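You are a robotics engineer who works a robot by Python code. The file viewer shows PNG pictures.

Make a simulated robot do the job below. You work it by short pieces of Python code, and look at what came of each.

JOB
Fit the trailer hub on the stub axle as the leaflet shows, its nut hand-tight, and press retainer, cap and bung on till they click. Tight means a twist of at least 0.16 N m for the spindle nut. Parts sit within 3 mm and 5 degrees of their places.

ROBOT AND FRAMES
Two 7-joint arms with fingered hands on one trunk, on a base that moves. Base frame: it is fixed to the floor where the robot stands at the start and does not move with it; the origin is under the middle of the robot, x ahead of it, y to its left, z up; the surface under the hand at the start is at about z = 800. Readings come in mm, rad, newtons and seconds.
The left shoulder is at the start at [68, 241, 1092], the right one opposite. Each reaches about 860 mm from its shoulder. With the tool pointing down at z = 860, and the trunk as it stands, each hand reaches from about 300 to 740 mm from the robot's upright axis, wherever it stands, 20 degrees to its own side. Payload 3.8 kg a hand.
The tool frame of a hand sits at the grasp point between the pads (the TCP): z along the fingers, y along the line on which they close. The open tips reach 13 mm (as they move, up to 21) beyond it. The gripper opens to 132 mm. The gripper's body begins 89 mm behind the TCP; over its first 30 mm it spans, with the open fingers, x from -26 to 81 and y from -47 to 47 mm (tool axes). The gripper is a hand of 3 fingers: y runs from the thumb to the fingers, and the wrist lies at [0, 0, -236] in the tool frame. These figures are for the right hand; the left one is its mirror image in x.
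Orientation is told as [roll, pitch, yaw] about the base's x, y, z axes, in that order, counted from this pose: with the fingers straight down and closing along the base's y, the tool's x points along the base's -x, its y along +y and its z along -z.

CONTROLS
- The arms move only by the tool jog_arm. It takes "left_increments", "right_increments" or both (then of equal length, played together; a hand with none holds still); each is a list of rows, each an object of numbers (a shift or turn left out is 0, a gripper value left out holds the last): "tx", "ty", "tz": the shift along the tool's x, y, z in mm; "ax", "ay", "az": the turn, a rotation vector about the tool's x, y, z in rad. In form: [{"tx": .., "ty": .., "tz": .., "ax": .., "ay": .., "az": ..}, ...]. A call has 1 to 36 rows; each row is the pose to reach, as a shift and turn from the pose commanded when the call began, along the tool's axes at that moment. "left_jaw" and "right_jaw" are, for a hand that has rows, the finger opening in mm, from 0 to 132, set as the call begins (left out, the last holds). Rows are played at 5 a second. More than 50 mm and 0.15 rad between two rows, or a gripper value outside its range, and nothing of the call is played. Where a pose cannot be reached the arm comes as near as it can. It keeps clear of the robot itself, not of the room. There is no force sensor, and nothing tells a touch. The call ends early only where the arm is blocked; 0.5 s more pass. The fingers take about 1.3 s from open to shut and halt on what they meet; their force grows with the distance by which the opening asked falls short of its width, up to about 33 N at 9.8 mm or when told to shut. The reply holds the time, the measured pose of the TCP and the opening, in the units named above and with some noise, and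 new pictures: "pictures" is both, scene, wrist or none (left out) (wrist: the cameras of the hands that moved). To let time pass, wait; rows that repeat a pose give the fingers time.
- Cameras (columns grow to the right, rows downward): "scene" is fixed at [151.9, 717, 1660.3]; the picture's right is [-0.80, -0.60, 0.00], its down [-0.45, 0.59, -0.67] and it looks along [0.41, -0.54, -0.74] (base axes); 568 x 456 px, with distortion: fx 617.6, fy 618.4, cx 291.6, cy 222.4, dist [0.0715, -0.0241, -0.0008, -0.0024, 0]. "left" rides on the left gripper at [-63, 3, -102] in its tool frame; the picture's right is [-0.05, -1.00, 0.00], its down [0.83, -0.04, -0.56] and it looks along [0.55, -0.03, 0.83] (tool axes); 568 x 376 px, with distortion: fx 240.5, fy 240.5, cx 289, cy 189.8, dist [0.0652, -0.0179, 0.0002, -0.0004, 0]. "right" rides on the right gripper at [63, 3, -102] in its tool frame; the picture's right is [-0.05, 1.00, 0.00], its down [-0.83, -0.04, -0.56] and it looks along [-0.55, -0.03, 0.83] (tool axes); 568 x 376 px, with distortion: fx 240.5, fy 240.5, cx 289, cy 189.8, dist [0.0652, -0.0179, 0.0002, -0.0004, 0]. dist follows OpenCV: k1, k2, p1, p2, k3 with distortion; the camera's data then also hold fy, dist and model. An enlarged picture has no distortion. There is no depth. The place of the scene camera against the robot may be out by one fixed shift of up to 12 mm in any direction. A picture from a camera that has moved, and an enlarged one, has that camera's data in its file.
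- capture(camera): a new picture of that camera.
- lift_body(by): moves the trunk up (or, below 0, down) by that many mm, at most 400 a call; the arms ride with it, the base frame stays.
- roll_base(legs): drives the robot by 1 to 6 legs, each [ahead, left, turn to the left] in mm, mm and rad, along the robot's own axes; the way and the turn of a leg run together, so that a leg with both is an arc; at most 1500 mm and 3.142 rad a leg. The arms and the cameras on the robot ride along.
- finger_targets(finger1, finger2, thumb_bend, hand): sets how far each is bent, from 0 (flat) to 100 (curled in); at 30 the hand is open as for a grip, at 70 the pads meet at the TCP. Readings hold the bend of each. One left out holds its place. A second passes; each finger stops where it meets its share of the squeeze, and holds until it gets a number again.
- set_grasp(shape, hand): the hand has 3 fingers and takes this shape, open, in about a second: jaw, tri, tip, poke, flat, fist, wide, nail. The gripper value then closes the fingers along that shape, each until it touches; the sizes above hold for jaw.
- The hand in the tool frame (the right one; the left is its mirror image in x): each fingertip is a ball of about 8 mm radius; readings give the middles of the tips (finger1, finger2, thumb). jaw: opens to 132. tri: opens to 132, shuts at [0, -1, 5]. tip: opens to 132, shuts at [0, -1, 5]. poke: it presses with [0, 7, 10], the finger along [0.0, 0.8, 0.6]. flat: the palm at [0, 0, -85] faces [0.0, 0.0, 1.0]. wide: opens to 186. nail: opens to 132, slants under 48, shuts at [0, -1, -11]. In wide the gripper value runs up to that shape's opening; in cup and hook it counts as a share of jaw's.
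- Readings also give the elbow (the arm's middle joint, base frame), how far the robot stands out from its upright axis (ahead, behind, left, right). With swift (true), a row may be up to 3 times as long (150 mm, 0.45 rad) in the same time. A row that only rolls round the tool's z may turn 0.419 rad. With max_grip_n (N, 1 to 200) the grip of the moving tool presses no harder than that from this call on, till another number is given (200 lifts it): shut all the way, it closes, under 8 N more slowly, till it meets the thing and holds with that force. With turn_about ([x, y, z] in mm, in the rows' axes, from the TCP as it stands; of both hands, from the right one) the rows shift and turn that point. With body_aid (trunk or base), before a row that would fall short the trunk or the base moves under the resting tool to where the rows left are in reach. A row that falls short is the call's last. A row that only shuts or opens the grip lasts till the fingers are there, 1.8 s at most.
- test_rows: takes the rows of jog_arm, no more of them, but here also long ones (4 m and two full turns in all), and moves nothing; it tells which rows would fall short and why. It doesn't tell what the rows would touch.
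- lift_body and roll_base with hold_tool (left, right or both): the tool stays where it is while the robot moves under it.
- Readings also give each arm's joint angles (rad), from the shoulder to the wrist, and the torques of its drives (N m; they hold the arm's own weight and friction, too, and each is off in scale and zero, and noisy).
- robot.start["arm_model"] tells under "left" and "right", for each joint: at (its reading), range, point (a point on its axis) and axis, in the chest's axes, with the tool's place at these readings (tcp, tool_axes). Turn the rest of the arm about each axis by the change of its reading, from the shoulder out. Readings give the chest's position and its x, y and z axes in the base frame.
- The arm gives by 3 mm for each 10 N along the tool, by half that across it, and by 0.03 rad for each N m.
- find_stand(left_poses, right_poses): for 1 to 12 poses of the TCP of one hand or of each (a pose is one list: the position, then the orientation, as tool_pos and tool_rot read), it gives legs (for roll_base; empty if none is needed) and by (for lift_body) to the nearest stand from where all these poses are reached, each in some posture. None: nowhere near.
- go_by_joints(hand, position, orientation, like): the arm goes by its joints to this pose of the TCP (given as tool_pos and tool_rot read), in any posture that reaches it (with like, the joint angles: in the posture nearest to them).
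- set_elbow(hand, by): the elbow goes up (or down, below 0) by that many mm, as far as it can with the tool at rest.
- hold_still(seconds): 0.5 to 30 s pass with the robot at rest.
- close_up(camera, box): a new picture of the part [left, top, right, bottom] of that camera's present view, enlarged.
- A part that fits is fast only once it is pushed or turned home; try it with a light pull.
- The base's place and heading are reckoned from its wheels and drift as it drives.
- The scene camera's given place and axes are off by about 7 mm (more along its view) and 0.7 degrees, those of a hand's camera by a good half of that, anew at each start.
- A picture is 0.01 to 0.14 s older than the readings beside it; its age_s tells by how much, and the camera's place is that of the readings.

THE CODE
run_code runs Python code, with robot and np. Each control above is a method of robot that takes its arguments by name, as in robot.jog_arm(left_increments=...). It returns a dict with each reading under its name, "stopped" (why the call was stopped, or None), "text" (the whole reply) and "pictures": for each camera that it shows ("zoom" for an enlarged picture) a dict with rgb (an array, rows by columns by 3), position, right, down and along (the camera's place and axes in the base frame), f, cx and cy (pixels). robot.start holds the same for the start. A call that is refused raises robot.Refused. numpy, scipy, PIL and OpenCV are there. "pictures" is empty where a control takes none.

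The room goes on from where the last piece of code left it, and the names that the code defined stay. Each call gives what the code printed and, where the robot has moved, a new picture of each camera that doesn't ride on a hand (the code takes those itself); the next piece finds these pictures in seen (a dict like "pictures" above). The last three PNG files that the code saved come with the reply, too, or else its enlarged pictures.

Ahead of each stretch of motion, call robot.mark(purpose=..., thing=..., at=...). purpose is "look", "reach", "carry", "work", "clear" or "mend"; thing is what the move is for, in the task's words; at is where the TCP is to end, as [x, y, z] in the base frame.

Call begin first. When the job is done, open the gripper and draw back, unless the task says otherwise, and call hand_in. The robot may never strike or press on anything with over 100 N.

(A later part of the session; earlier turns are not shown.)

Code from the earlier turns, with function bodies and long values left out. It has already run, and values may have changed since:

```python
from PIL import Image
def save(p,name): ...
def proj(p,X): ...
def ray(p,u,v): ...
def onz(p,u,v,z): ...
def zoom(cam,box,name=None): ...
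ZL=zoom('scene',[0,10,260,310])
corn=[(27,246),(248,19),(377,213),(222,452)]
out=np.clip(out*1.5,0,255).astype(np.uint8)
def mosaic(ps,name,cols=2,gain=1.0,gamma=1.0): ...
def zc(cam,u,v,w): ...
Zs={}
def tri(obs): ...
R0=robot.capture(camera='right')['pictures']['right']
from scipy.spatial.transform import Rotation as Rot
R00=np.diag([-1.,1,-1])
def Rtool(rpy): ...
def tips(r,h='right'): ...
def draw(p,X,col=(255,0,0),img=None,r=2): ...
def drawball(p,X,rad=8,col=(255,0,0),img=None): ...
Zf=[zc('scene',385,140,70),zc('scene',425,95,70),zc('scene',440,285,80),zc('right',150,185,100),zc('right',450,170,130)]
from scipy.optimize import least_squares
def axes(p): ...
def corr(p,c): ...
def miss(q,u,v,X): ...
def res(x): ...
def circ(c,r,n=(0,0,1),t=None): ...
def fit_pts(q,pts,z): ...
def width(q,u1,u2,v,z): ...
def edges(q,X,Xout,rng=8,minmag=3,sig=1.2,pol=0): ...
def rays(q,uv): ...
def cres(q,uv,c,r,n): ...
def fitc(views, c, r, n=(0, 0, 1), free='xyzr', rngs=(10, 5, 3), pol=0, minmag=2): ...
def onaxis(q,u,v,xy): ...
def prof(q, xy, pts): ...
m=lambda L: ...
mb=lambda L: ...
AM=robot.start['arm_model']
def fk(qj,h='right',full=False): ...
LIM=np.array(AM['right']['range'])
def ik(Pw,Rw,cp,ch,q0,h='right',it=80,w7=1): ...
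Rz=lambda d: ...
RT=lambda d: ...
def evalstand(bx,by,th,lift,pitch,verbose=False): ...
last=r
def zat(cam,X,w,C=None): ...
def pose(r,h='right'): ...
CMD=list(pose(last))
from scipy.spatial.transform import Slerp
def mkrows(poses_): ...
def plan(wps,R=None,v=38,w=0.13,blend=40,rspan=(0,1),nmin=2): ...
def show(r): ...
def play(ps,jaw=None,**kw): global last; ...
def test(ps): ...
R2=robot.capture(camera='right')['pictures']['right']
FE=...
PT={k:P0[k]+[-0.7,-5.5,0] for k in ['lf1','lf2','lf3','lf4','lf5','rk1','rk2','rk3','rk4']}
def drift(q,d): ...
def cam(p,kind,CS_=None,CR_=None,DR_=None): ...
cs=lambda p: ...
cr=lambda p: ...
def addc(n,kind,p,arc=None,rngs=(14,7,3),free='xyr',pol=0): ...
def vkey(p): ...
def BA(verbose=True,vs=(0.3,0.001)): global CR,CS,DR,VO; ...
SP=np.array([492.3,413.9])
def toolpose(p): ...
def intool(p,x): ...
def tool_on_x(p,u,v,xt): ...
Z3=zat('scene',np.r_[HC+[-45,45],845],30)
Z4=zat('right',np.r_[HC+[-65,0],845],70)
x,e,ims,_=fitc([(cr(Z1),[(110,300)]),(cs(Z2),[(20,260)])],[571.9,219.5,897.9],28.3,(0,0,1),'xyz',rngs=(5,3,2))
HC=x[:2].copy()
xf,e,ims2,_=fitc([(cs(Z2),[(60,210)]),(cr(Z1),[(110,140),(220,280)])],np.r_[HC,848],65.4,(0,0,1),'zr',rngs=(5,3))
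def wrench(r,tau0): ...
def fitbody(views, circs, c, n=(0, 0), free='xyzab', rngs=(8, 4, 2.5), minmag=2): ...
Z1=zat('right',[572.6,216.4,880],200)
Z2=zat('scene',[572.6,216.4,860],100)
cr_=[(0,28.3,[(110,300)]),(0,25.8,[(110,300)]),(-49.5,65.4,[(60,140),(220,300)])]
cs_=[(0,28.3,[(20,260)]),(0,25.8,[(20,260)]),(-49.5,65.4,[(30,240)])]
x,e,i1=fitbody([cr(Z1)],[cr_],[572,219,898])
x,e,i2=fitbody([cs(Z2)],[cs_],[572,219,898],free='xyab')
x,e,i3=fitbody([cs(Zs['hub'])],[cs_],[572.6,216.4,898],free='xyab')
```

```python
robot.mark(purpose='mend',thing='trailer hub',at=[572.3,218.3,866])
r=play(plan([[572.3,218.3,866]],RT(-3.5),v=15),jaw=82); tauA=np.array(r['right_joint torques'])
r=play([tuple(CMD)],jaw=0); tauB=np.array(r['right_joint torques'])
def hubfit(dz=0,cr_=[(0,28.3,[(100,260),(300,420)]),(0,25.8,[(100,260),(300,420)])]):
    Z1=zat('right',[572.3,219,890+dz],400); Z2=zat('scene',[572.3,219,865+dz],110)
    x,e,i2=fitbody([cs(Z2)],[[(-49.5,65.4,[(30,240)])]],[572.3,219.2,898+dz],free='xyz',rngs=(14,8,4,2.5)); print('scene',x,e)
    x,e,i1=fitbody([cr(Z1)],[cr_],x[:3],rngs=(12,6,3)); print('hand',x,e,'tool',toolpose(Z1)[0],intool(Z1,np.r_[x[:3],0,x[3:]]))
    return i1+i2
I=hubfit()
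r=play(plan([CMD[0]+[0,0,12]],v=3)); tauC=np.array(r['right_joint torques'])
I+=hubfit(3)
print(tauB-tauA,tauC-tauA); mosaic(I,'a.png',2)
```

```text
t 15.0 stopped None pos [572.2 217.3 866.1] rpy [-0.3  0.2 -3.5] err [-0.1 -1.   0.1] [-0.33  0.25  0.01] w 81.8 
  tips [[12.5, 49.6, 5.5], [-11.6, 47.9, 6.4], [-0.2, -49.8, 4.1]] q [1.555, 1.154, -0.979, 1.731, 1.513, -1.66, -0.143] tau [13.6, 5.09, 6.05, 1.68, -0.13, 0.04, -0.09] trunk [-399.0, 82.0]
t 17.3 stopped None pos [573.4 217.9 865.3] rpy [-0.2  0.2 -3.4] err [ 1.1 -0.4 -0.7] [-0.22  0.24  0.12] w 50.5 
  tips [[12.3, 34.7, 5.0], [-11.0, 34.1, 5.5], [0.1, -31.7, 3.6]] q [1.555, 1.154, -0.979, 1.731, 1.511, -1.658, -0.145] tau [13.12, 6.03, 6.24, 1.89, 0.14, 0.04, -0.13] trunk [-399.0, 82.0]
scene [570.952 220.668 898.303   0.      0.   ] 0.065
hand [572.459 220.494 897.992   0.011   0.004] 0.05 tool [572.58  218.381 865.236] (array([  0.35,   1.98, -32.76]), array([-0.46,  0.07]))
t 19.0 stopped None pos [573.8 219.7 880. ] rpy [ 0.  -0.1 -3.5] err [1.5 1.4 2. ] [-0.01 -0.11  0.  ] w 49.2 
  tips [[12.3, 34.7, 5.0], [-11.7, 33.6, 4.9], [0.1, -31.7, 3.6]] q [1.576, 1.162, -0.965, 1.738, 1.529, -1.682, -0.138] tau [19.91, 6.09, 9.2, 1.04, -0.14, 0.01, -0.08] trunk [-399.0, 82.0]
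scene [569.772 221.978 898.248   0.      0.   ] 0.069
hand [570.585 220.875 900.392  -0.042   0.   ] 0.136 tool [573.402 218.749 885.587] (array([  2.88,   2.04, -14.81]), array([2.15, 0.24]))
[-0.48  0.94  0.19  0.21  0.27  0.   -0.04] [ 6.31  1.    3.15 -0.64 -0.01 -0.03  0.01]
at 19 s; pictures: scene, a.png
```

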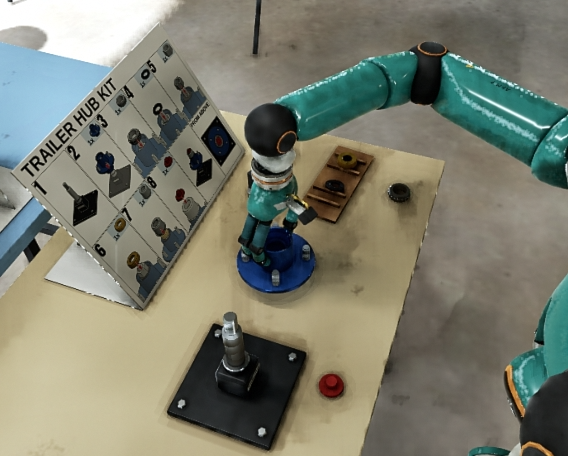

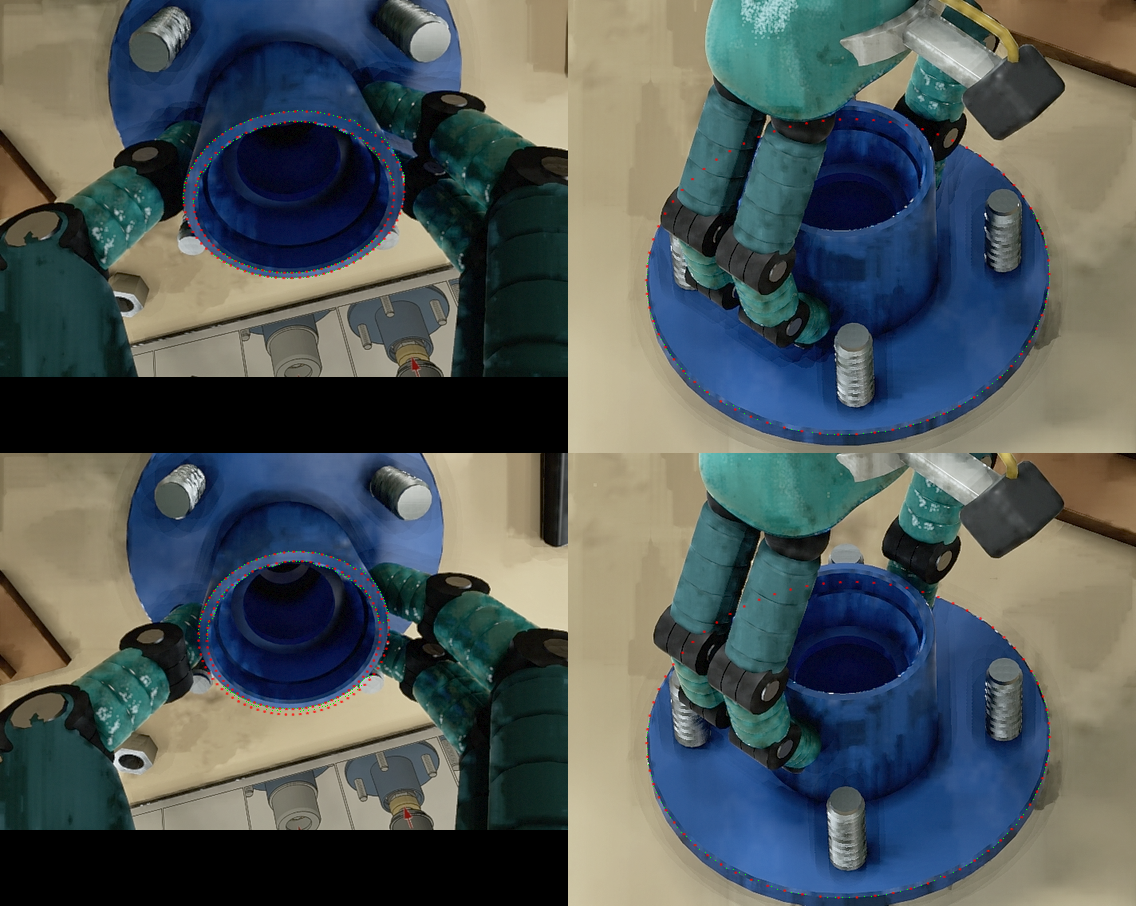

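```python
r=robot.hold_still(seconds=0.5); last=r; show(r); print(r['right_bend']); print(np.array(r['right_joint torques'])-tauA)
I=hubfit(0); mosaic(I,'a.png',2)
```

```text
t 19.7 stopped None pos [575.9 218.1 886.5] rpy [ 0.5 -0.5 -3.6] err [ 3.6 -0.2  8.5] [ 0.43 -0.49 -0.11] w 49.1 
  tips [[12.3, 34.7, 5.0], [-11.7, 33.6, 4.9], [-0.4, -31.3, 4.1]] q [1.581, 1.166, -0.958, 1.738, 1.531, -1.686, -0.138] tau [13.57, 4.47, 6.03, 2.15, 1.35, -0.13, -0.09] trunk [-399.0, 82.0]
[53.0, 55.0, 56.0]
[-0.03 -0.62 -0.02  0.47  1.48 -0.17  0.  ]
scene [571.037 220.88  898.35    0.      0.   ] 0.208
hand [571.192 220.923 897.226  -0.075   0.045] 0.205 tool [573.2   219.19  886.245] (array([  2.05,   1.67, -10.98]), array([4.13, 2.7 ]))
at 20 s; pictures: scene, a.png
```

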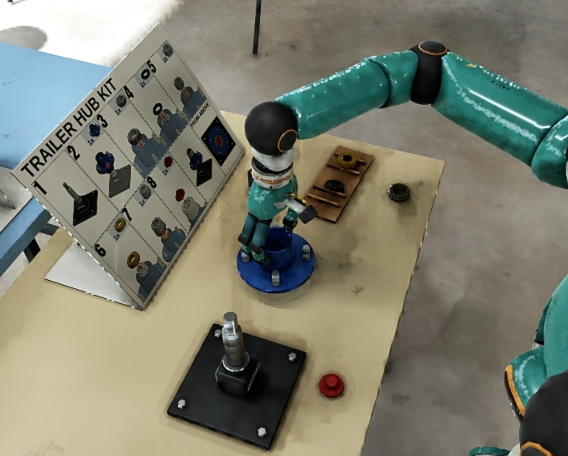

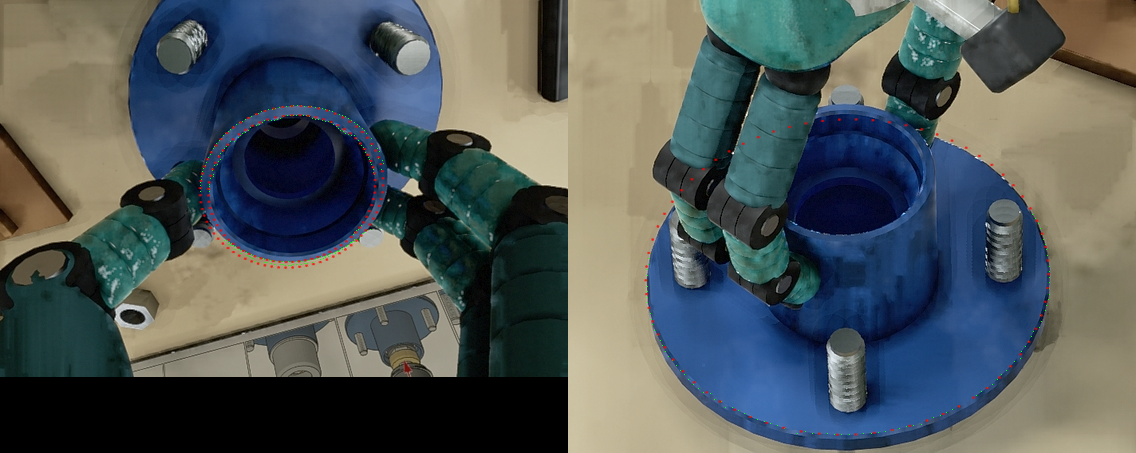

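```python
p=robot.capture(camera='right')['pictures']['right']; P,R=toolpose(p)
T=P+np.array(last['right_fingertips'])@R.T
ZZ=[zat('right',T[0],110),zat('right',T[2],110),zat('right',T[1],110),zat('scene',T[0],45),zat('scene',T[2],45),zat('scene',P+[0,0,50],140)]
mosaic([drawball(cr(z) if i<3 else cs(z),T) for i,z in enumerate(ZZ)],'a.png',3,gamma=0.6)
print(last['text'])
import inspect
print([m for m in dir(robot) if not m.startswith('_')])
```

```text
clock: 19.7
left_tool_pos: [111.6, 553.8, 1154.9]
left_tool_rot: [0.001, -0.001, 0.453]
left_width: 132.1
left_shape: jaw
left_bend: [30.0, 30.0, 30.0]
left_fingertips: [[-12.6, 74.6, 4.9], [12.1, 73.8, 5.6], [-0.1, -75.0, 4.4]]
left_joint angles: [0.801, 2.248, 0.449, 2.119, -0.557, 1.806, -0.627]
left_joint torques: [4.1, 9.82, 3.41, -4.56, 0.06, 0.03, -0.04]
left_elbow: [-145.1, 675.9, 1295.9]
right_tool_pos: [575.9, 218.1, 886.5]
right_tool_rot: [0.008, -0.008, -0.063]
right_width: 49.1
right_shape: jaw
right_bend: [53.0, 55.0, 56.0]
right_fingertips: [[12.3, 34.7, 5.0], [-11.7, 33.6, 4.9], [-0.4, -31.3, 4.1]]
right_joint angles: [1.581, 1.166, -0.958, 1.738, 1.531, -1.686, -0.138]
right_joint torques: [13.57, 4.47, 6.03, 2.15, 1.35, -0.13, -0.09]
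right_elbow: [485.1, -69.0, 1089.5]
trunk travel left (down, up): [-399.0, 82.0]
robot x, y, heading: [0.4, 200.0, 0.451]
stands out: [578.0, 280.0, 567.0, 522.0]
chest position: [30.4, 213.4, 1100.6]
chest axes: [[0.8221, 0.3984, -0.4067], [-0.436, 0.9, 0.0002], [0.3661, 0.1771, 0.9136]]
['Refused', 'start']
at 20 s; pictures: a.png
```

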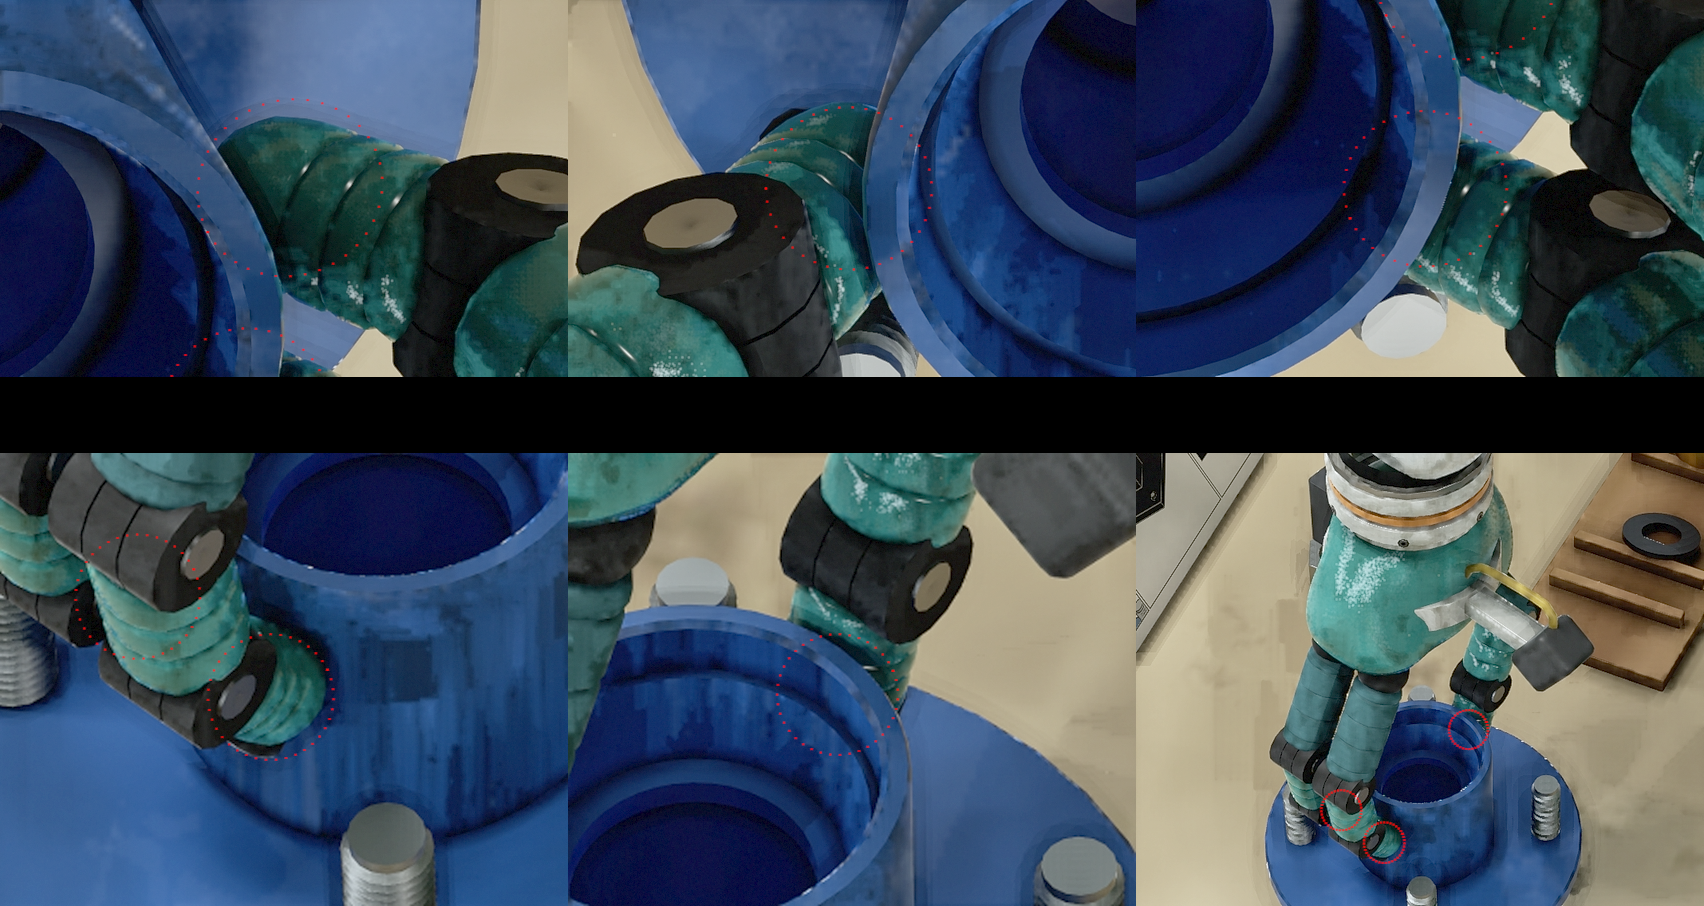

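```python
CH=np.array(last['chest axes']).T; U,_,Vt=np.linalg.svd(CH); CH=U@Vt; CP=np.array([29.9,214.2,1100.0])
LP=np.array([PT['lf%d'%i] for i in range(1,6)]); qL=cs(ZL)
bl=onz(qL,222,452,804); br=onz(qL,377,213,804); e1=(bl-br)/np.linalg.norm(bl-br)
up=LP[3]-LP[0]; up-=e1*(up@e1); up/=np.linalg.norm(up); ln=np.cross(e1,up)
def onpl(q,u,v): d=ray(q,u,v); return q['position']+d*((LP[0]-q['position'])@ln)/(d@ln)
LC=np.array([onpl(qL,*c) for c in corn]); print(LC.round(),up)
g=np.linspace(0,1,25); LEAF=np.array([(LC[3]*(1-a)+LC[2]*a)*(1-b)+(LC[0]*(1-a)+LC[1]*a)*b for a in g for b in g])
HC=np.array([571.0,220.8])
OBS=[(np.r_[SP,z],14) for z in np.arange(870,975,10)]+[(np.r_[SP,835],36),(np.array([722.5,90,805]),19),(np.array([751,-29,820]),33),(np.array([378,335,805]),20),(np.array([622,-78,815]),22)]
OBP=np.r_[np.array([o[0] for o in OBS]),LEAF]; OBR=np.r_[[o[1] for o in OBS],np.full(len(LEAF),5.)]
def handsph(h):
    s=1 if h=='right' else -1; L=[]
    for t in np.linspace(0,1,8):
        for x in (12,-12): L.append([x,74-t*39,5-t*100,10+t*2])
        L.append([0,-75+t*40,5-t*100,11])
    for z in (-110,-135,-160):
        for y in (-20,0,20): L.append([0,y,z,30])
    L+=[[0,0,-185,40],[0,0,-236,48],[s*70,3,-112,24],[s*45,0,-135,18],[s*60,0,-140,15],[-s*35,0,-160,15]]
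    return np.array(L,float)
HS={h:handsph(h) for h in('left','right')}
def cradle(c,zf,phi,sig,beta,over=20,off=0):
    # c hub centre xy, zf flange underside; returns tool pose whose two straight fingers lie under the flange's edge
    e=np.array([np.cos(np.radians(phi)),np.sin(np.radians(phi)),0]); tg=np.array([-e[1],e[0],0]); s,co=np.sin(np.radians(sig)),np.cos(np.radians(sig)); ez=np.array([0,0,1.])
    back0=e*co+ez*s; n=-e*s+ez*co; b=np.radians(beta); back=back0*np.cos(b)+tg*np.sin(b)
    half=12/np.cos(b); K=np.r_[c,zf]+e*np.sqrt(65.4**2-half**2)-n*(8.0+off)
    tip=K-back*over
    ft=np.array([0,np.sin(np.radians(20)),np.cos(np.radians(20))]); nt=np.array([0,-ft[2],ft[1]])
    R=np.c_[-back,n,np.cross(-back,n)]@np.c_[ft,nt,np.cross(ft,nt)].T
    return tip-R@np.array([0,74.2,5]),R
def clear(h,P,R,qj):
    S=HS[h]; W=np.c_[P+S[:,:3]@R.T,S[:,3]]
    _,_,pts,_=fk(qj,h,True); pw=pts@CH.T+CP; el,wr=pw[3],pw[5]
    W=np.r_[W,np.array([np.r_[wr+(el-wr)*t,45] for t in np.linspace(0.15,1,6)])]
    d=np.linalg.norm(W[:,None,:3]-OBP[None],axis=2)-W[:,3:4]-OBR[None]
    return d.min(),(W[:,2]-W[:,3]).min()-800,W
LIMS={h:np.array(AM[h]['range']) for h in('left','right')}; print(np.allclose(LIMS['left'],LIMS['right']))
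Q0={'left':last['left_joint angles'],'right':last['right_joint angles']}
def evalh(h,phi,sig,beta,rot=20.6,v=False):
    qj=Q0[h]; mg=9; cl=999; qs=[]
    for k,(c,zf,dp) in enumerate([(HC,840,0),(HC,1040,0),(SP,1040,rot),(SP,897,rot)]):
        P,R=cradle(c,zf,phi+dp,sig,beta); qj,e,m=ik(P,R,CP,CH,qj,h,it=60 if k==0 else 30)
        cc=clear(h,P,R,qj); qs.append(qj)
        if v: print(h,k,P.round(),qj.round(2),round(e,1),m.min().round(2),np.round(cc[:2]))
        if e>2: return -e,0
        mg=min(mg,m.min()); cl=min(cl,cc[0])
    return round(mg,2),round(cl)
for sig in (35,):
  for phi in (90,105,120,135,150,165,180):
    print(sig,phi,'L',[(b,evalh('left',phi,sig,b)) for b in (-20,0,20,40)]); print('      R',[(b,evalh('right',phi+180,sig,b)) for b in (20,0,-20,-40)])
```

```text
[[ 846.  449. 1063.]
 [ 959.   48. 1064.]
 [ 816.    6.  802.]
 [ 704.  406.  802.]] [0.478 0.134 0.868]
True
35 90 L [(-20, (np.float64(-484.2423023844479), 0)), (0, (np.float64(-411.42577189809305), 0)), (20, (np.float64(-353.07612405202894), 0)), (40, (np.float64(-334.9346164894893), 0))]
      R [(20, (np.float64(0.51), 20)), (0, (np.float64(0.56), 24)), (-20, (np.float64(0.03), 20)), (-40, (np.float64(0.01), 19))]
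35 105 L [(-20, (np.float64(-421.5502862428399), 0)), (0, (np.float64(-354.9129282267311), 0)), (20, (np.float64(-364.919285283778), 0)), (40, (np.float64(-343.91285074675363), 0))]
      R [(20, (np.float64(0.19), 20)), (0, (np.float64(0.55), 24)), (-20, (np.float64(0.6), 20)), (-40, (np.float64(0.32), 19))]
35 120 L [(-20, (np.float64(-364.18983747215594), 0)), (0, (np.float64(-315.2387606502528), 0)), (20, (np.float64(-321.7146750992068), 0)), (40, (np.float64(-404.71237316181526), 0))]
      R [(20, (np.float64(-112.63706461805592), 0)), (0, (np.float64(0.26), 24)), (-20, (np.float64(0.59), 20)), (-40, (np.float64(0.55), 19))]
35 135 L [(-20, (np.float64(-322.9969266265723), 0)), (0, (np.float64(-312.09769760421665), 0)), (20, (np.float64(-372.66702442393586), 0)), (40, (np.float64(-553.8055366455178), 0))]
      R [(20, (np.float64(-111.47284573589012), 0)), (0, (np.float64(-45.7351039148406), 0)), (-20, (np.float64(0.32), 20)), (-40, (np.float64(0.63), 19))]
35 150 L [(-20, (np.float64(-312.3717722051412), 0)), (0, (np.float64(-353.41328900339437), 0)), (20, (np.float64(-527.6010211532786), 0)), (40, (np.float64(-551.7234120938646), 0))]
      R [(20, (np.float64(-169.59127731564791), 0)), (0, (np.float64(-85.68163092562236), 0)), (-20, (np.float64(-22.672268424061038), 0)), (-40, (np.float64(0.38), 19))]
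35 165 L [(-20, (np.float64(-347.101499812838), 0)), (0, (np.float64(-465.0893779187094), 0)), (20, (np.float64(-558.1103754163618), 0)), (40, (np.float64(-457.3113765434934), 0))]
      R [(20, (np.float64(-213.42932509441783), 0)), (0, (np.float64(-146.89072838020763), 0)), (-20, (np.float64(-72.10972588278764), 0)), (-40, (np.float64(-11.54298152545815), 0))]
35 180 L [(-20, (np.float64(-443.4123125704397), 0)), (0, (np.float64(-561.0078630856149), 0)), (20, (np.float64(-947.0924587542394), 0)), (40, (np.float64(-1116.2684432325887), 0))]
      R [(20, (np.float64(-239.78351472061215), 0)), (0, (np.float64(-192.91795199974146), 0)), (-20, (np.float64(-135.43445342295988), 0)), (-40, (np.float64(-67.57332465829505), 0))]
at 20 s; pictures: none, as the robot has not moved
```

```python
P,R=fk(last['left_joint angles'],'left'); print(CH@P+CP,CH@R)
print(AM['left']['axis'],AM['right']['axis'])
rng_=np.random.default_rng(0)
for phi,beta in [(120,30),(150,0),(165,0)]:
    P,R=cradle(HC,840,phi,35,beta); print(phi,P.round(),np.degrees(Rot.from_matrix(R@R00).as_euler('xyz')).round(),'wrist',(P+R@[0,0,-236]).round())
    sols=[]
    for i in range(14):
        q0=LIM[:,0]+rng_.uniform(.2,.8,7)*(LIM[:,1]-LIM[:,0]); qj,e,m=ik(P,R,CP,CH,q0,'left',it=80)
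        if e<2: sols.append((round(m.min(),2),qj.round(2)))
    for s in sorted(sols,key=lambda a:-a[0])[:4]: print('  ',s)
```

```text
[ 112.455  553.734 1155.346] [[-0.9   -0.435  0.   ]
 [-0.435  0.9   -0.001]
 [ 0.    -0.001 -1.   ]]
[[0.0, -0.9553, -0.2955], [0.698, -0.2116, 0.6841], [0.2633, -0.8125, -0.52], [0.9025, 0.398, -0.1649], [-0.4283, 0.7882, -0.4418], [0.7411, 0.5862, 0.3273], [-0.4041, 0.0001, 0.9147]] [[0.0, -0.9553, 0.2955], [0.2815, -0.2836, -0.9167], [0.8809, -0.3023, 0.3641], [-0.4601, -0.3672, 0.8084], [0.0935, 0.8854, 0.4554], [0.8748, -0.2914, 0.3869], [0.4045, -0.0001, -0.9146]]
120 [548. 250. 894.] [-79. -17.  55.] wrist [350. 371. 938.]
   (np.float64(0.67), array([ 1.62,  0.59, -1.47,  1.84, -0.3 , -0.63, -1.79]))
   (np.float64(0.67), array([ 1.63,  0.59, -1.49,  1.84, -0.31, -0.63, -1.76]))
   (np.float64(0.67), array([ 1.68,  0.59, -1.54,  1.84, -0.34, -0.65, -1.69]))
   (np.float64(0.67), array([ 1.64,  0.59, -1.5 ,  1.84, -0.32, -0.64, -1.75]))
150 [538. 240. 895.] [-75.   0.  60.] wrist [341. 354. 956.]
   (np.float64(0.62), array([ 1.61,  0.57, -1.43,  1.89, -0.1 , -0.72, -1.68]))
   (np.float64(0.62), array([ 1.59,  0.56, -1.41,  1.89, -0.09, -0.72, -1.71]))
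   (np.float64(0.62), array([ 1.56,  0.56, -1.37,  1.89, -0.07, -0.72, -1.77]))
   (np.float64(0.62), array([ 1.8 ,  0.57, -1.63,  1.89, -0.2 , -0.75, -1.38]))
165 [534. 231. 895.] [-75.   0.  75.] wrist [314. 290. 956.]
   (np.float64(0.61), array([ 1.5 ,  0.38, -1.34,  1.91, -0.15, -1.13, -1.75]))
   (np.float64(0.61), array([ 1.59,  0.4 , -1.42,  1.91, -0.14, -1.14, -1.65]))
   (np.float64(0.61), array([ 1.64,  0.41, -1.47,  1.91, -0.13, -1.15, -1.58]))
   (np.float64(0.61), array([ 1.6 ,  0.4 , -1.43,  1.91, -0.14, -1.15, -1.63]))
at 20 s; pictures: none, as the robot has not moved
```

```python
Q0['left']=np.array([1.6,0.57,-1.43,1.89,-0.1,-0.72,-1.68])
fm=lambda t:(round(float(t[0]),2),int(t[1]))
for sig in (35,42):
  for phi in (105,115,125,135,145,155):
    print(sig,phi,'L',[(b,fm(evalh('left',phi,sig,b))) for b in (0,10,20,30,40)]); print('       R',[(b,fm(evalh('right',phi+180,sig,b))) for b in (0,-10,-20,-30,-40)])
```

```text
35 105 L [(0, (0.64, -26)), (10, (0.47, -44)), (20, (0.33, -17)), (30, (0.2, -3)), (40, (0.11, 7))]
       R [(0, (0.55, 24)), (-10, (0.7, 21)), (-20, (0.6, 20)), (-30, (0.45, 19)), (-40, (0.32, 19))]
35 115 L [(0, (0.45, -40)), (10, (0.31, -11)), (20, (0.19, -4)), (30, (0.1, 8)), (40, (0.04, 18))]
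       R [(0, (0.36, 24)), (-10, (0.52, 21)), (-20, (0.69, 20)), (-30, (0.62, 19)), (-40, (0.47, 19))]
35 125 L [(0, (0.29, -6)), (10, (0.18, -3)), (20, (0.09, 9)), (30, (0.04, 19)), (40, (0.03, 19))]
       R [(0, (0.15, 24)), (-10, (0.34, 21)), (-20, (0.5, 20)), (-30, (0.66, 19)), (-40, (0.65, 19))]
35 135 L [(0, (0.16, -1)), (10, (0.08, 11)), (20, (0.04, 20)), (30, (0.04, 19)), (40, (0.08, 19))]
       R [(0, (-45.74, 0)), (-10, (0.13, 21)), (-20, (0.32, 20)), (-30, (0.48, 19)), (-40, (0.63, 19))]
35 145 L [(0, (0.08, 13)), (10, (0.04, 21)), (20, (0.05, 20)), (30, (0.09, 19)), (40, (0.07, 19))]
       R [(0, (-70.18, 0)), (-10, (-4.26, 0)), (-20, (0.11, 20)), (-30, (0.31, 19)), (-40, (0.46, 19))]
35 155 L [(0, (0.05, 24)), (10, (0.06, 21)), (20, (0.11, 20)), (30, (0.15, 19)), (40, (-5.91, 0))]
       R [(0, (-108.69, 0)), (-10, (-70.01, 0)), (-20, (-97.94, 0)), (-30, (0.08, 19)), (-40, (0.28, 19))]
42 105 L [(0, (0.66, -28)), (10, (0.5, -46)), (20, (0.36, -15)), (30, (0.23, 9)), (40, (0.13, 17))]
       R [(0, (0.56, 21)), (-10, (0.68, 21)), (-20, (0.59, 21)), (-30, (0.44, 20)), (-40, (-9.27, 0))]
42 115 L [(0, (0.49, -42)), (10, (0.35, -11)), (20, (0.23, 9)), (30, (0.13, 20)), (40, (0.08, 20))]
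       R [(0, (0.37, 21)), (-10, (0.53, 21)), (-20, (0.71, 21)), (-30, (0.6, 20)), (-40, (0.45, 20))]
42 125 L [(0, (0.34, -8)), (10, (0.23, 9)), (20, (0.14, 20)), (30, (0.09, 20)), (40, (0.07, 20))]
       R [(0, (0.18, 21)), (-10, (0.36, 21)), (-20, (0.52, 21)), (-30, (0.68, 20)), (-40, (0.62, 20))]
42 135 L [(0, (0.22, 8)), (10, (0.15, 20)), (20, (0.1, 21)), (30, (0.09, 20)), (40, (0.12, 20))]
       R [(0, (-46.15, 0)), (-10, (0.17, 21)), (-20, (0.35, 21)), (-30, (0.5, 20)), (-40, (0.65, 20))]
42 145 L [(0, (0.15, 20)), (10, (0.11, 21)), (20, (0.11, 21)), (30, (0.15, 20)), (40, (0.2, 20))]
       R [(0, (-89.42, 0)), (-10, (-54.62, 0)), (-20, (0.16, 21)), (-30, (0.34, 20)), (-40, (0.48, 20))]
42 155 L [(0, (0.12, 21)), (10, (0.13, 21)), (20, (0.17, 21)), (30, (0.25, 20)), (40, (0.22, 20))]
       R [(0, (-80.37, 0)), (-10, (-45.23, 0)), (-20, (-32.86, 0)), (-30, (0.14, 20)), (-40, (0.32, 20))]
at 20 s; pictures: none, as the robot has not moved
```

```python
for rot in (20.6,0):
    print(evalh('left',130,42,14,rot,True)); print(evalh('right',310,42,-18,rot,True))
P,R=cradle(SP,1040,150.6,42,14); qj,e,m=ik(P,R,CP,CH,Q0['left'],'left'); print((fk(qj,'left',True)[2]@CH.T+CP).round())
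def rpy(R): return Rot.from_matrix(R@R00).as_euler('xyz')
LPs=[cradle(c,z,130+d,42,14) for c,z,d in [(HC,840,0),(HC,1040,0),(SP,1040,20.6),(SP,897,20.6)]]
RPs=[cradle(c,z,310+d,42,-18) for c,z,d in [(HC,840,0),(HC,1040,0),(SP,1040,20.6),(SP,897,20.6)]]
f_=lambda L:[[float(v) for v in np.r_[P,rpy(R)]] for P,R in L]
print(robot.find_stand(left_poses=f_(LPs),right_poses=f_(RPs))['text'])
```

```text
left 0 [549. 243. 891.] [ 1.82  0.61 -1.59  1.82  0.03 -0.53 -1.76] 0.0 0.7 [19.  9.]
left 1 [ 549.  243. 1091.] [ 2.34  0.76 -1.61  1.89  0.66 -0.46 -1.91] 0.0 0.62 [124. 209.]
left 2 [ 464.  427. 1091.] [ 2.18  1.29 -1.48  2.36  0.63 -0.79 -1.87] 0.0 0.15 [ 49. 209.]
left 3 [464. 427. 948.] [ 1.75  1.15 -1.51  2.35  0.08 -0.86 -1.73] 0.0 0.16 [21. 66.]
(np.float64(0.15), 19)
right 0 [589. 195. 891.] [ 0.81  0.97 -0.03  1.36  2.12 -1.52  1.59] 0.0 0.49 [83.  9.]
right 1 [ 589.  195. 1091.] [ 1.09  1.15  0.04  1.42  2.25 -1.6   1.98] 0.0 0.41 [200. 171.]
right 2 [ 518.  396. 1091.] [ 1.54  0.77 -0.37  1.22  2.16 -1.6   1.91] 0.0 0.41 [ 48. 189.]
right 3 [518. 396. 948.] [ 1.31  0.7  -0.41  1.2   2.08 -1.54  1.67] 0.0 0.46 [21. 66.]
(np.float64(0.41), 21)
left 0 [549. 243. 891.] [ 1.82  0.61 -1.59  1.82  0.03 -0.53 -1.76] 0.0 0.7 [19.  9.]
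left 1 [ 549.  243. 1091.] [ 2.34  0.76 -1.61  1.89  0.66 -0.46 -1.91] 0.0 0.62 [124. 209.]
left 2 [ 470.  436. 1091.] [ 2.53  1.35 -2.02  2.14  0.66 -0.03 -2.02] 0.0 0.38 [ 49. 209.]
left 3 [470. 436. 948.] [ 1.78  1.28 -1.55  2.13  0.18 -0.18 -1.94] 0.0 0.38 [21. 66.]
(np.float64(0.38), 19)
right 0 [589. 195. 891.] [ 0.81  0.97 -0.03  1.36  2.12 -1.52  1.59] 0.0 0.49 [83.  9.]
right 1 [ 589.  195. 1091.] [ 1.09  1.15  0.04  1.42  2.25 -1.6   1.98] 0.0 0.41 [200. 171.]
right 2 [ 510.  388. 1091.] [ 1.33  0.94 -0.31  1.68  2.   -1.2   2.28] 0.0 0.72 [ 48. 164.]
right 3 [510. 388. 948.] [ 1.06  0.82 -0.32  1.67  1.91 -1.14  2.03] 0.0 0.84 [21. 66.]
(np.float64(0.41), 21)
[[ -29.  379. 1092.]
 [ -30.  445. 1111.]
 [  -4.  535. 1136.]
 [  86.  734. 1198.]
 [ 156.  663. 1196.]
 [ 251.  485. 1175.]
 [ 300.  472. 1156.]]
legs: [[75.0, 75.0, 0.0]]
by: 0.0
at 20 s; pictures: scene
```

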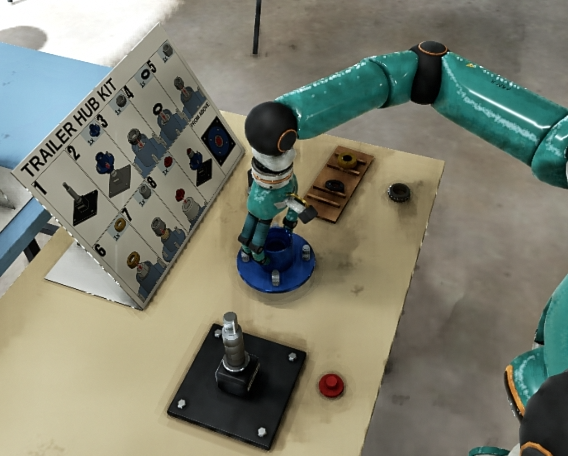

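```python
def fs(h,P,R):
    r=robot.find_stand(**{h+'_poses':f_([(P,R)])}); return r['text'].replace('\n',' ').replace('legs: ','')
for sig,phi,bl_,br_ in [(42,130,14,-18),(33,135,15,-25)]:
  for c,z,d in [(HC,840,0),(HC,1040,0),(SP,1040,0),(SP,1040,20.6),(SP,897,20.6)]:
    print(sig,c,z,d,'L',fs('left',*cradle(c,z,phi+d,sig,bl_)),'| R',fs('right',*cradle(c,z,phi+180+d,sig,br_)))
for phi,bl_,br_ in [(135,15,-25),(140,10,-30),(135,20,-20)]:
    print(phi,fm(evalh('left',phi,33,bl_)),fm(evalh('left',phi,33,bl_,0)),fm(evalh('right',phi+180,33,br_)))
    a=cradle(HC,840,phi,33,bl_); b=cradle(HC,840,phi+180,33,br_); ta=a[0]+a[1]@[0,-75,4]; tb=b[0]+b[1]@[0,-75,4]; print(ta,tb,np.linalg.norm(ta-tb))
```

```text
42 [571.  220.8] 840 0 L [] by: 0.0 | R [] by: -100.0
42 [571.  220.8] 1040 0 L [] by: -100.0 | R [] by: 0.0
42 [492.3 413.9] 1040 0 L [] by: 0.0 | R [] by: 0.0
42 [492.3 413.9] 1040 20.6 L [] by: 0.0 | R [[75.0, 0.0, 0.0]] by: 0.0
42 [492.3 413.9] 897 20.6 L [] by: 0.0 | R [[75.0, 0.0, 0.0]] by: 0.0
33 [571.  220.8] 840 0 L [] by: 0.0 | R [] by: -100.0
33 [571.  220.8] 1040 0 L [] by: 0.0 | R [[75.0, 0.0, 0.0]] by: 0.0
33 [492.3 413.9] 1040 0 L [] by: 0.0 | R [] by: 0.0
33 [492.3 413.9] 1040 20.6 L [] by: 0.0 | R [[75.0, 0.0, 0.0]] by: 0.0
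33 [492.3 413.9] 897 20.6 L [] by: 0.0 | R [[75.0, 0.0, 0.0]] by: 0.0
135 (0.04, 15) (0.24, 15) (0.4, 19)
[552.216 227.883 967.406] [573.134 199.559 966.367] 35.2268564566257
140 (0.04, 17) (0.24, 17) (0.39, 19)
[552.997 228.659 967.734] [572.46  198.709 965.666] 35.77893788702054
135 (0.03, 20) (0.19, 20) (0.32, 20)
[550.88  225.457 966.949] [575.657 200.68  966.949] 35.03912631515214
at 20 s; pictures: scene
```

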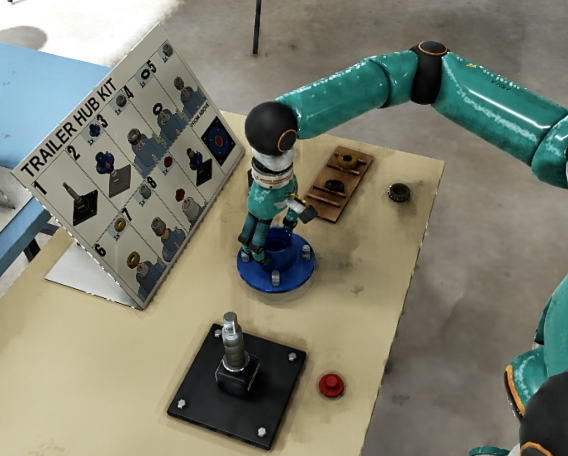

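```python
from scipy.ndimage import gaussian_filter1d
CL=[np.array([112.2,553.6,1155.0]),Rtool([0,0,0.453])]
CM={'right':CMD,'left':CL}
def rowsfor(h,ps):
    P0_,R0_=CM[h]; rows=[]
    for P,R in ps:
        t=R0_.T@(np.array(P)-P0_); a=Rot.from_matrix(R0_.T@R).as_rotvec()
        rows.append(dict(tx=float(t[0]),ty=float(t[1]),tz=float(t[2]),ax=float(a[0]),ay=float(a[1]),az=float(a[2])))
    return rows
def keypath(keys,n=None,v=40,w=0.135,sm=0.05):
    # keys: [(P,R)] incl. start; smooth path, near-constant speed, eased ends
    d=[max(np.linalg.norm(b[0]-a[0])/v,Rot.from_matrix(a[1].T@b[1]).magnitude()/w,1e-3) for a,b in zip(keys,keys[1:])]
    T=np.r_[0,np.cumsum(d)]; u=np.linspace(0,T[-1],401)
    Pp=np.stack([np.interp(u,T,[k[0][j] for k in keys]) for j in range(3)],1)
    Qq=Slerp(T,Rot.from_matrix([k[1] for k in keys]))(u).as_quat()
    for i in range(1,len(Qq)):
        if Qq[i]@Qq[i-1]<0: Qq[i]*=-1
    X=np.c_[Pp,Qq]; m=200; Xe=np.r_[2*X[0]-X[m:0:-1],X,2*X[-1]-X[-2:-m-2:-1]]
    X=gaussian_filter1d(Xe,sm*400,axis=0)[m:-m]
    if n is None: n=int(np.ceil(T[-1]+1.7))
    sp=np.minimum(1,np.minimum((np.arange(n)+1)/2.5,(n-np.arange(n))/3.)); s=np.cumsum(sp)/sp.sum()*400
    Y=np.stack([np.interp(s,np.arange(401),X[:,j]) for j in range(7)],1)
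    out_=[(y[:3],Rot.from_quat(y[3:]).as_matrix()) for y in Y]; out_[-1]=(np.array(keys[-1][0],float),keys[-1][1])
    return out_
SIG,PHI,BL,BR,ROT=40,132,14,-22,20.6
def cr2(h,c,zf,d=0,out=0):
    ph=PHI+d+(180 if h=='right' else 0); P,R=cradle(c,zf,ph,SIG,BL if h=='left' else BR,over=22)
    return P+out*np.array([np.cos(np.radians(ph)),np.sin(np.radians(ph)),0]),R
def mid(Ra,Rb,t): return Slerp([0,1],Rot.from_matrix([Ra,Rb]))(t).as_matrix()
pr=cr2('right',HC,850,0,38); pl=cr2('left',HC,850,0,38)
print(np.degrees(Rot.from_matrix(pr[1]@CMD[1].T).as_rotvec()),np.degrees(Rot.from_matrix(pl[1]@CL[1].T).as_rotvec()),pr[0],pl[0])
KR=[tuple(CMD),(CMD[0]+[0,0,55],CMD[1]),(np.array([600,150,975.]),mid(CMD[1],pr[1],0.45)),(pr[0]+[0,-8,45],mid(CMD[1],pr[1],0.9)),pr]
KL=[tuple(CL),(np.array([330,380,1130.]),mid(CL[1],pl[1],0.55)),(pl[0]+[-25,0,120],pl[1]),pl]
rest=lambda h:[cr2(h,HC,836),cr2(h,HC,940),cr2(h,HC,1045),cr2(h,(HC+SP)/2,1045,ROT/2),cr2(h,SP,1045,ROT),cr2(h,SP,970,ROT),cr2(h,SP,890,ROT)]
tR=keypath(KR,14)+rest('right'); tL=keypath(KL,14)+rest('left')
print(robot.test_rows(right_increments=rowsfor('right',tR))['text'])
print(robot.test_rows(left_increments=rowsfor('left',tL))['text'])
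print(robot.test_rows(right_increments=rowsfor('right',tR),left_increments=rowsfor('left',tL))['text'])
```

```text
[  -1.799   91.672 -117.723] [-49.923 -51.086  17.78 ] [615.1   167.301 900.788] [522.946 271.25  901.011]
every row is in reach
right fingertips at the last pose, as now bent (base frame): [[537.0, 406.0, 910.0], [520.0, 389.0, 906.0], [504.0, 401.0, 968.0]]
left hand would fall short: row 8, 9, 10, 11, 12, 13, 14, 15, 16, 17, 18, 19, 20, 21 (row 8: joint 2 at its end (1 is at the shoulder); short by 3.0 mm and 0.0 rad; another posture of the arm reaches the last pose; with body_aid the robot looks for a place from which the rows are in reach)
left fingertips at the last pose, as now bent (base frame): [[450.0, 454.0, 873.0], [443.0, 431.0, 869.0], [486.0, 407.0, 1010.0]]
left hand would fall short: row 8, 9, 10, 11, 12, 13, 14, 15, 16, 17, 18, 19, 21 (row 8: joint 2 at its end (1 is at the shoulder); short by 3.0 mm and 0.0 rad; another posture of the arm reaches the last pose; with body_aid the robot looks for a place from which the rows are in reach)
left fingertips at the last pose, as now bent (base frame): [[450.0, 454.0, 873.0], [443.0, 431.0, 869.0], [486.0, 407.0, 1010.0]]
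right fingertips at the last pose, as now bent (base frame): [[537.0, 406.0, 910.0], [520.0, 389.0, 906.0], [504.0, 401.0, 968.0]]
at 20 s; pictures: scene
```

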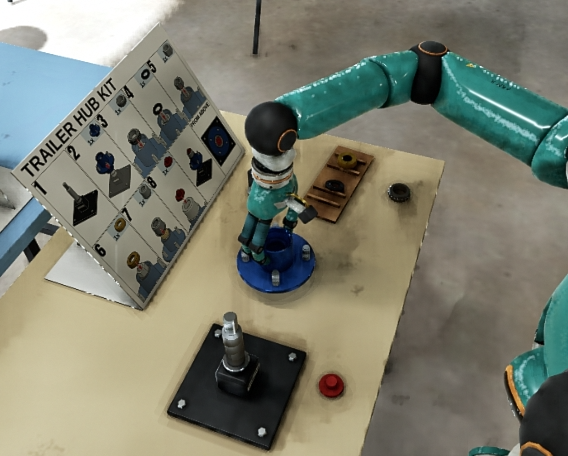

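```python
up_l=(pl[0]+[-20,-5,110],pl[1])
qT,e,m=ik(*up_l,CP,CH,Q0['left'],'left'); print(qT.round(2),e)
qS=np.array(last['left_joint angles'])
def fkw(qj,h): P,R=fk(qj,h); U,_,Vt=np.linalg.svd(CH@R); return CH@P+CP,U@Vt
JP=[fkw(qS+(qT-qS)*t,'left') for t in np.linspace(0,1,13)]
for t,(P,R) in zip(np.linspace(0,1,13),JP): print(P.round(),np.degrees(rpy(R)).round(),np.round(clear('left',P,R,qS+(qT-qS)*t)[:2]))
tL=JP[1:]+[pl]+rest('left')
print(robot.test_rows(left_increments=rowsfor('left',tL))['text'])
```

```text
[ 2.02  0.82 -1.51  2.13  0.29 -0.67 -1.8 ] 1.8863366575725423e-13
[ 112.  554. 1155.] [-0.  0. 26.] [373. 339.]
[ 148.  528. 1149.] [-19.  -2.  21.] [353. 311.]
[ 186.  502. 1159.] [-37.  -5.  19.] [346. 300.]
[ 223.  479. 1179.] [-53.  -8.  19.] [297. 306.]
[ 262.  462. 1203.] [-69. -11.  21.] [259. 322.]
[ 301.  449. 1224.] [-82. -11.  24.] [231. 308.]
[ 343.  435. 1236.] [-92.  -8.  29.] [209. 290.]
[ 387.  416. 1234.] [-98.  -4.  33.] [186. 278.]
[ 428.  389. 1217.] [-99.  -0.  37.] [159. 273.]
[ 464.  354. 1184.] [-97.   2.  41.] [131. 273.]
[ 489.  317. 1136.] [-90.   2.  46.] [102. 251.]
[ 502.  285. 1076.] [-81.  -1.  50.] [ 81. 192.]
[ 503.  266. 1011.] [-71.  -9.  53.] [ 60. 128.]
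left hand would fall short: row 10, 11, 12, 13, 14, 15, 16, 17, 18, 19, 20 (row 10: joint 2 at its end (1 is at the shoulder); short by 59.0 mm and 0.122 rad; another posture of the arm reaches the last pose; with body_aid the robot looks for a place from which the rows are in reach)
left fingertips at the last pose, as now bent (base frame): [[450.0, 454.0, 873.0], [443.0, 431.0, 869.0], [486.0, 407.0, 1010.0]]
at 20 s; pictures: scene
```

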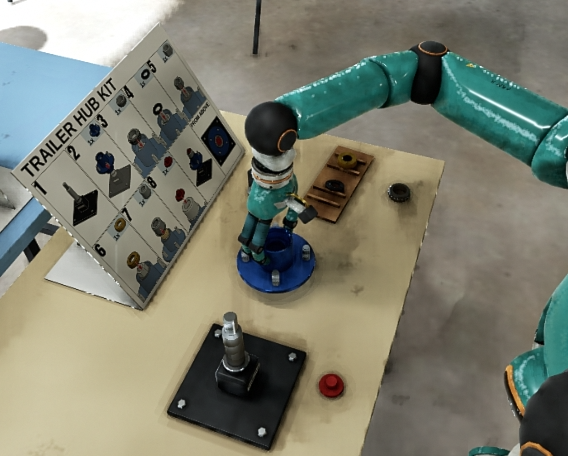

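```python
def hubclear(h,P,R,c=None,z0=800):
    c=HC if c is None else c; S=HS[h]; W=P+S[:,:3]@R.T; rr=np.linalg.norm(W[:,:2]-c,axis=1); z=W[:,2]-z0
    def cyl(rr,z,R_,a,b): return np.hypot(np.maximum(rr-R_,0),np.maximum(np.maximum(a-z,z-b),0))
    d=np.minimum(cyl(rr,z,30,0,98),cyl(rr,z,65.4,40,48.5))
    for a in (41.5,131.5,221.5,311.5):
        d=np.minimum(d,cyl(np.linalg.norm(W[:,:2]-c-50.6*np.array([np.cos(np.radians(a)),np.sin(np.radians(a))]),axis=1),z,6,36,77))
    return (d-S[:,3]).min()
pr=cr2('right',HC,838,0,36); pl=cr2('left',HC,838,0,36)
KR=[tuple(CMD),(CMD[0]+[0,0,62],CMD[1]),(np.array([602,160,985.]),mid(CMD[1],pr[1],0.45)),(pr[0]+[4,-8,50],mid(CMD[1],pr[1],0.9)),pr]
tR=keypath(KR,sm=0.03,w=0.14); print(len(tR)); qj=np.array(last['right_joint angles'])
for P,R in tR:
    qj,e,m=ik(P,R,CP,CH,qj,'right',it=20); print(P.round(),round(hubclear('right',P,R)),np.round(clear('right',P,R,qj)[:2]),round(e,1))
print(robot.test_rows(right_increments=rowsfor('right',tR+rest('right')))['text'])
```

```text
22
[572. 218. 894.] 26 [105.  78.] 0.0
[573. 218. 922.] 36 [118. 106.] 0.0
[575. 214. 942.] 44 [125. 126.] 0.0
[578. 207. 949.] 45 [137. 130.] 0.0
[582. 200. 954.] 46 [150. 133.] 0.0
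[585. 193. 960.] 48 [156. 135.] 0.0
[589. 186. 965.] 51 [152. 136.] 0.0
[592. 179. 970.] 55 [149. 138.] 0.0
[596. 172. 976.] 60 [147. 138.] 0.0
[599. 165. 981.] 65 [146. 139.] 0.0
[602. 161. 982.] 68 [143. 135.] 0.0
[604. 160. 978.] 66 [139. 126.] 0.0
[606. 160. 973.] 61 [134. 116.] 0.0
[608. 160. 967.] 54 [123. 106.] 0.0
[610. 160. 962.] 48 [114.  96.] 0.0
[612. 160. 956.] 44 [105.  86.] 0.0
[614. 161. 951.] 40 [98. 77.] 0.0
[616. 161. 945.] 37 [92. 68.] 0.0
[617. 162. 936.] 29 [85. 56.] 0.0
[616. 165. 915.] 19 [73. 34.] 0.0
[614. 167. 898.] 18 [62. 15.] 0.0
[614. 169. 889.] 22 [58.  6.] 0.0
every row is in reach
right fingertips at the last pose, as now bent (base frame): [[537.0, 406.0, 910.0], [520.0, 389.0, 906.0], [504.0, 401.0, 968.0]]
at 20 s; pictures: scene
```

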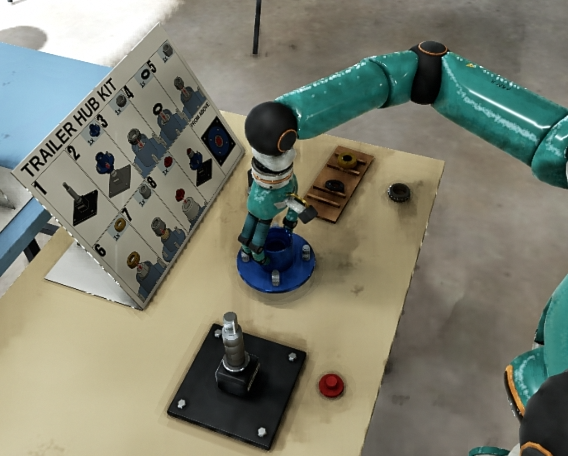

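```python
def show2(r,hs=('right','left')):
    print('t',r['clock'],'stopped',r['stopped'],'trunk',r['trunk travel left (down, up)'])
    for h in hs:
        P,R=pose(r,h); print(' ',h,P,'err',(P-CM[h][0]).round(1),np.degrees(Rot.from_matrix(R@CM[h][1].T).as_rotvec()).round(2),'w',r[h+'_width'],r[h+'_bend'],'tips',r[h+'_fingertips'],'\n     q',r[h+'_joint angles'],'tau',r[h+'_joint torques'])
def play2(right=None,left=None,**kw):
    global last
    if right is not None: kw['right_increments']=rowsfor('right',right)
    if left is not None: kw['left_increments']=rowsfor('left',left)
    r=robot.jog_arm(**kw); last=r
    for h,ps in (('right',right),('left',left)):
        if ps is not None: CM[h][0],CM[h][1]=np.array(ps[-1][0],float),ps[-1][1]
    show2(r,[h for h,ps in (('right',right),('left',left)) if ps is not None])
    if r['stopped']: print(r['text'])
    return r
pr=cr2('right',HC,848,0,36); pl=cr2('left',HC,848,0,36)
KR=[tuple(CMD),(CMD[0]+[0,0,62],CMD[1]),(np.array([602,160,975.]),mid(CMD[1],pr[1],0.45)),(pr[0]+[4,-8,42],mid(CMD[1],pr[1],0.9)),pr]
tR=keypath(KR,sm=0.03,w=0.14)
robot.mark(purpose='mend',thing='trailer hub',at=[float(v) for v in pr[0]])
r=play2(right=[(CMD[0]+[0,0,3],CMD[1])]+tR,right_jaw=132.)
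r=robot.finger_targets(thumb_bend=100,hand='right'); last=r; show2(r,['right'])
ZR=robot.capture(camera='right')['pictures']['right']; Z2=zat('scene',np.r_[HC+[25,-30],870],170); mosaic([ZR,Z2],'a.png',2,gamma=0.7)
```

```text
t 24.8 stopped None trunk [-399.0, 82.0]
  right [613.5 167.7 898.8] err [-0.3 -1.1  0. ] [-0.16 -0.    0.12] w 131.4 [30.0, 30.0, 29.0] tips [[11.9, 74.3, 5.9], [-12.2, 73.1, 5.0], [0.3, -76.0, 4.5]] 
     q [0.988, 1.316, -0.651, 1.225, 2.707, -1.346, 1.206] tau [10.48, 11.3, 6.21, 2.12, 1.2, -0.18, -0.22]
t 26.0 stopped None trunk [-399.0, 82.0]
  right [613.4 167.7 899.2] err [-0.4 -1.1  0.4] [-0.12 -0.11  0.23] w 49.5 [30.0, 30.0, 84.0] tips [[11.9, 74.3, 5.9], [-12.2, 73.1, 5.0], [-0.1, 11.9, -7.1]] 
     q [0.988, 1.318, -0.651, 1.225, 2.707, -1.347, 1.206] tau [9.65, 10.83, 5.81, 1.84, 1.1, -0.11, -0.15]
at 26 s; pictures: scene, a.png
```

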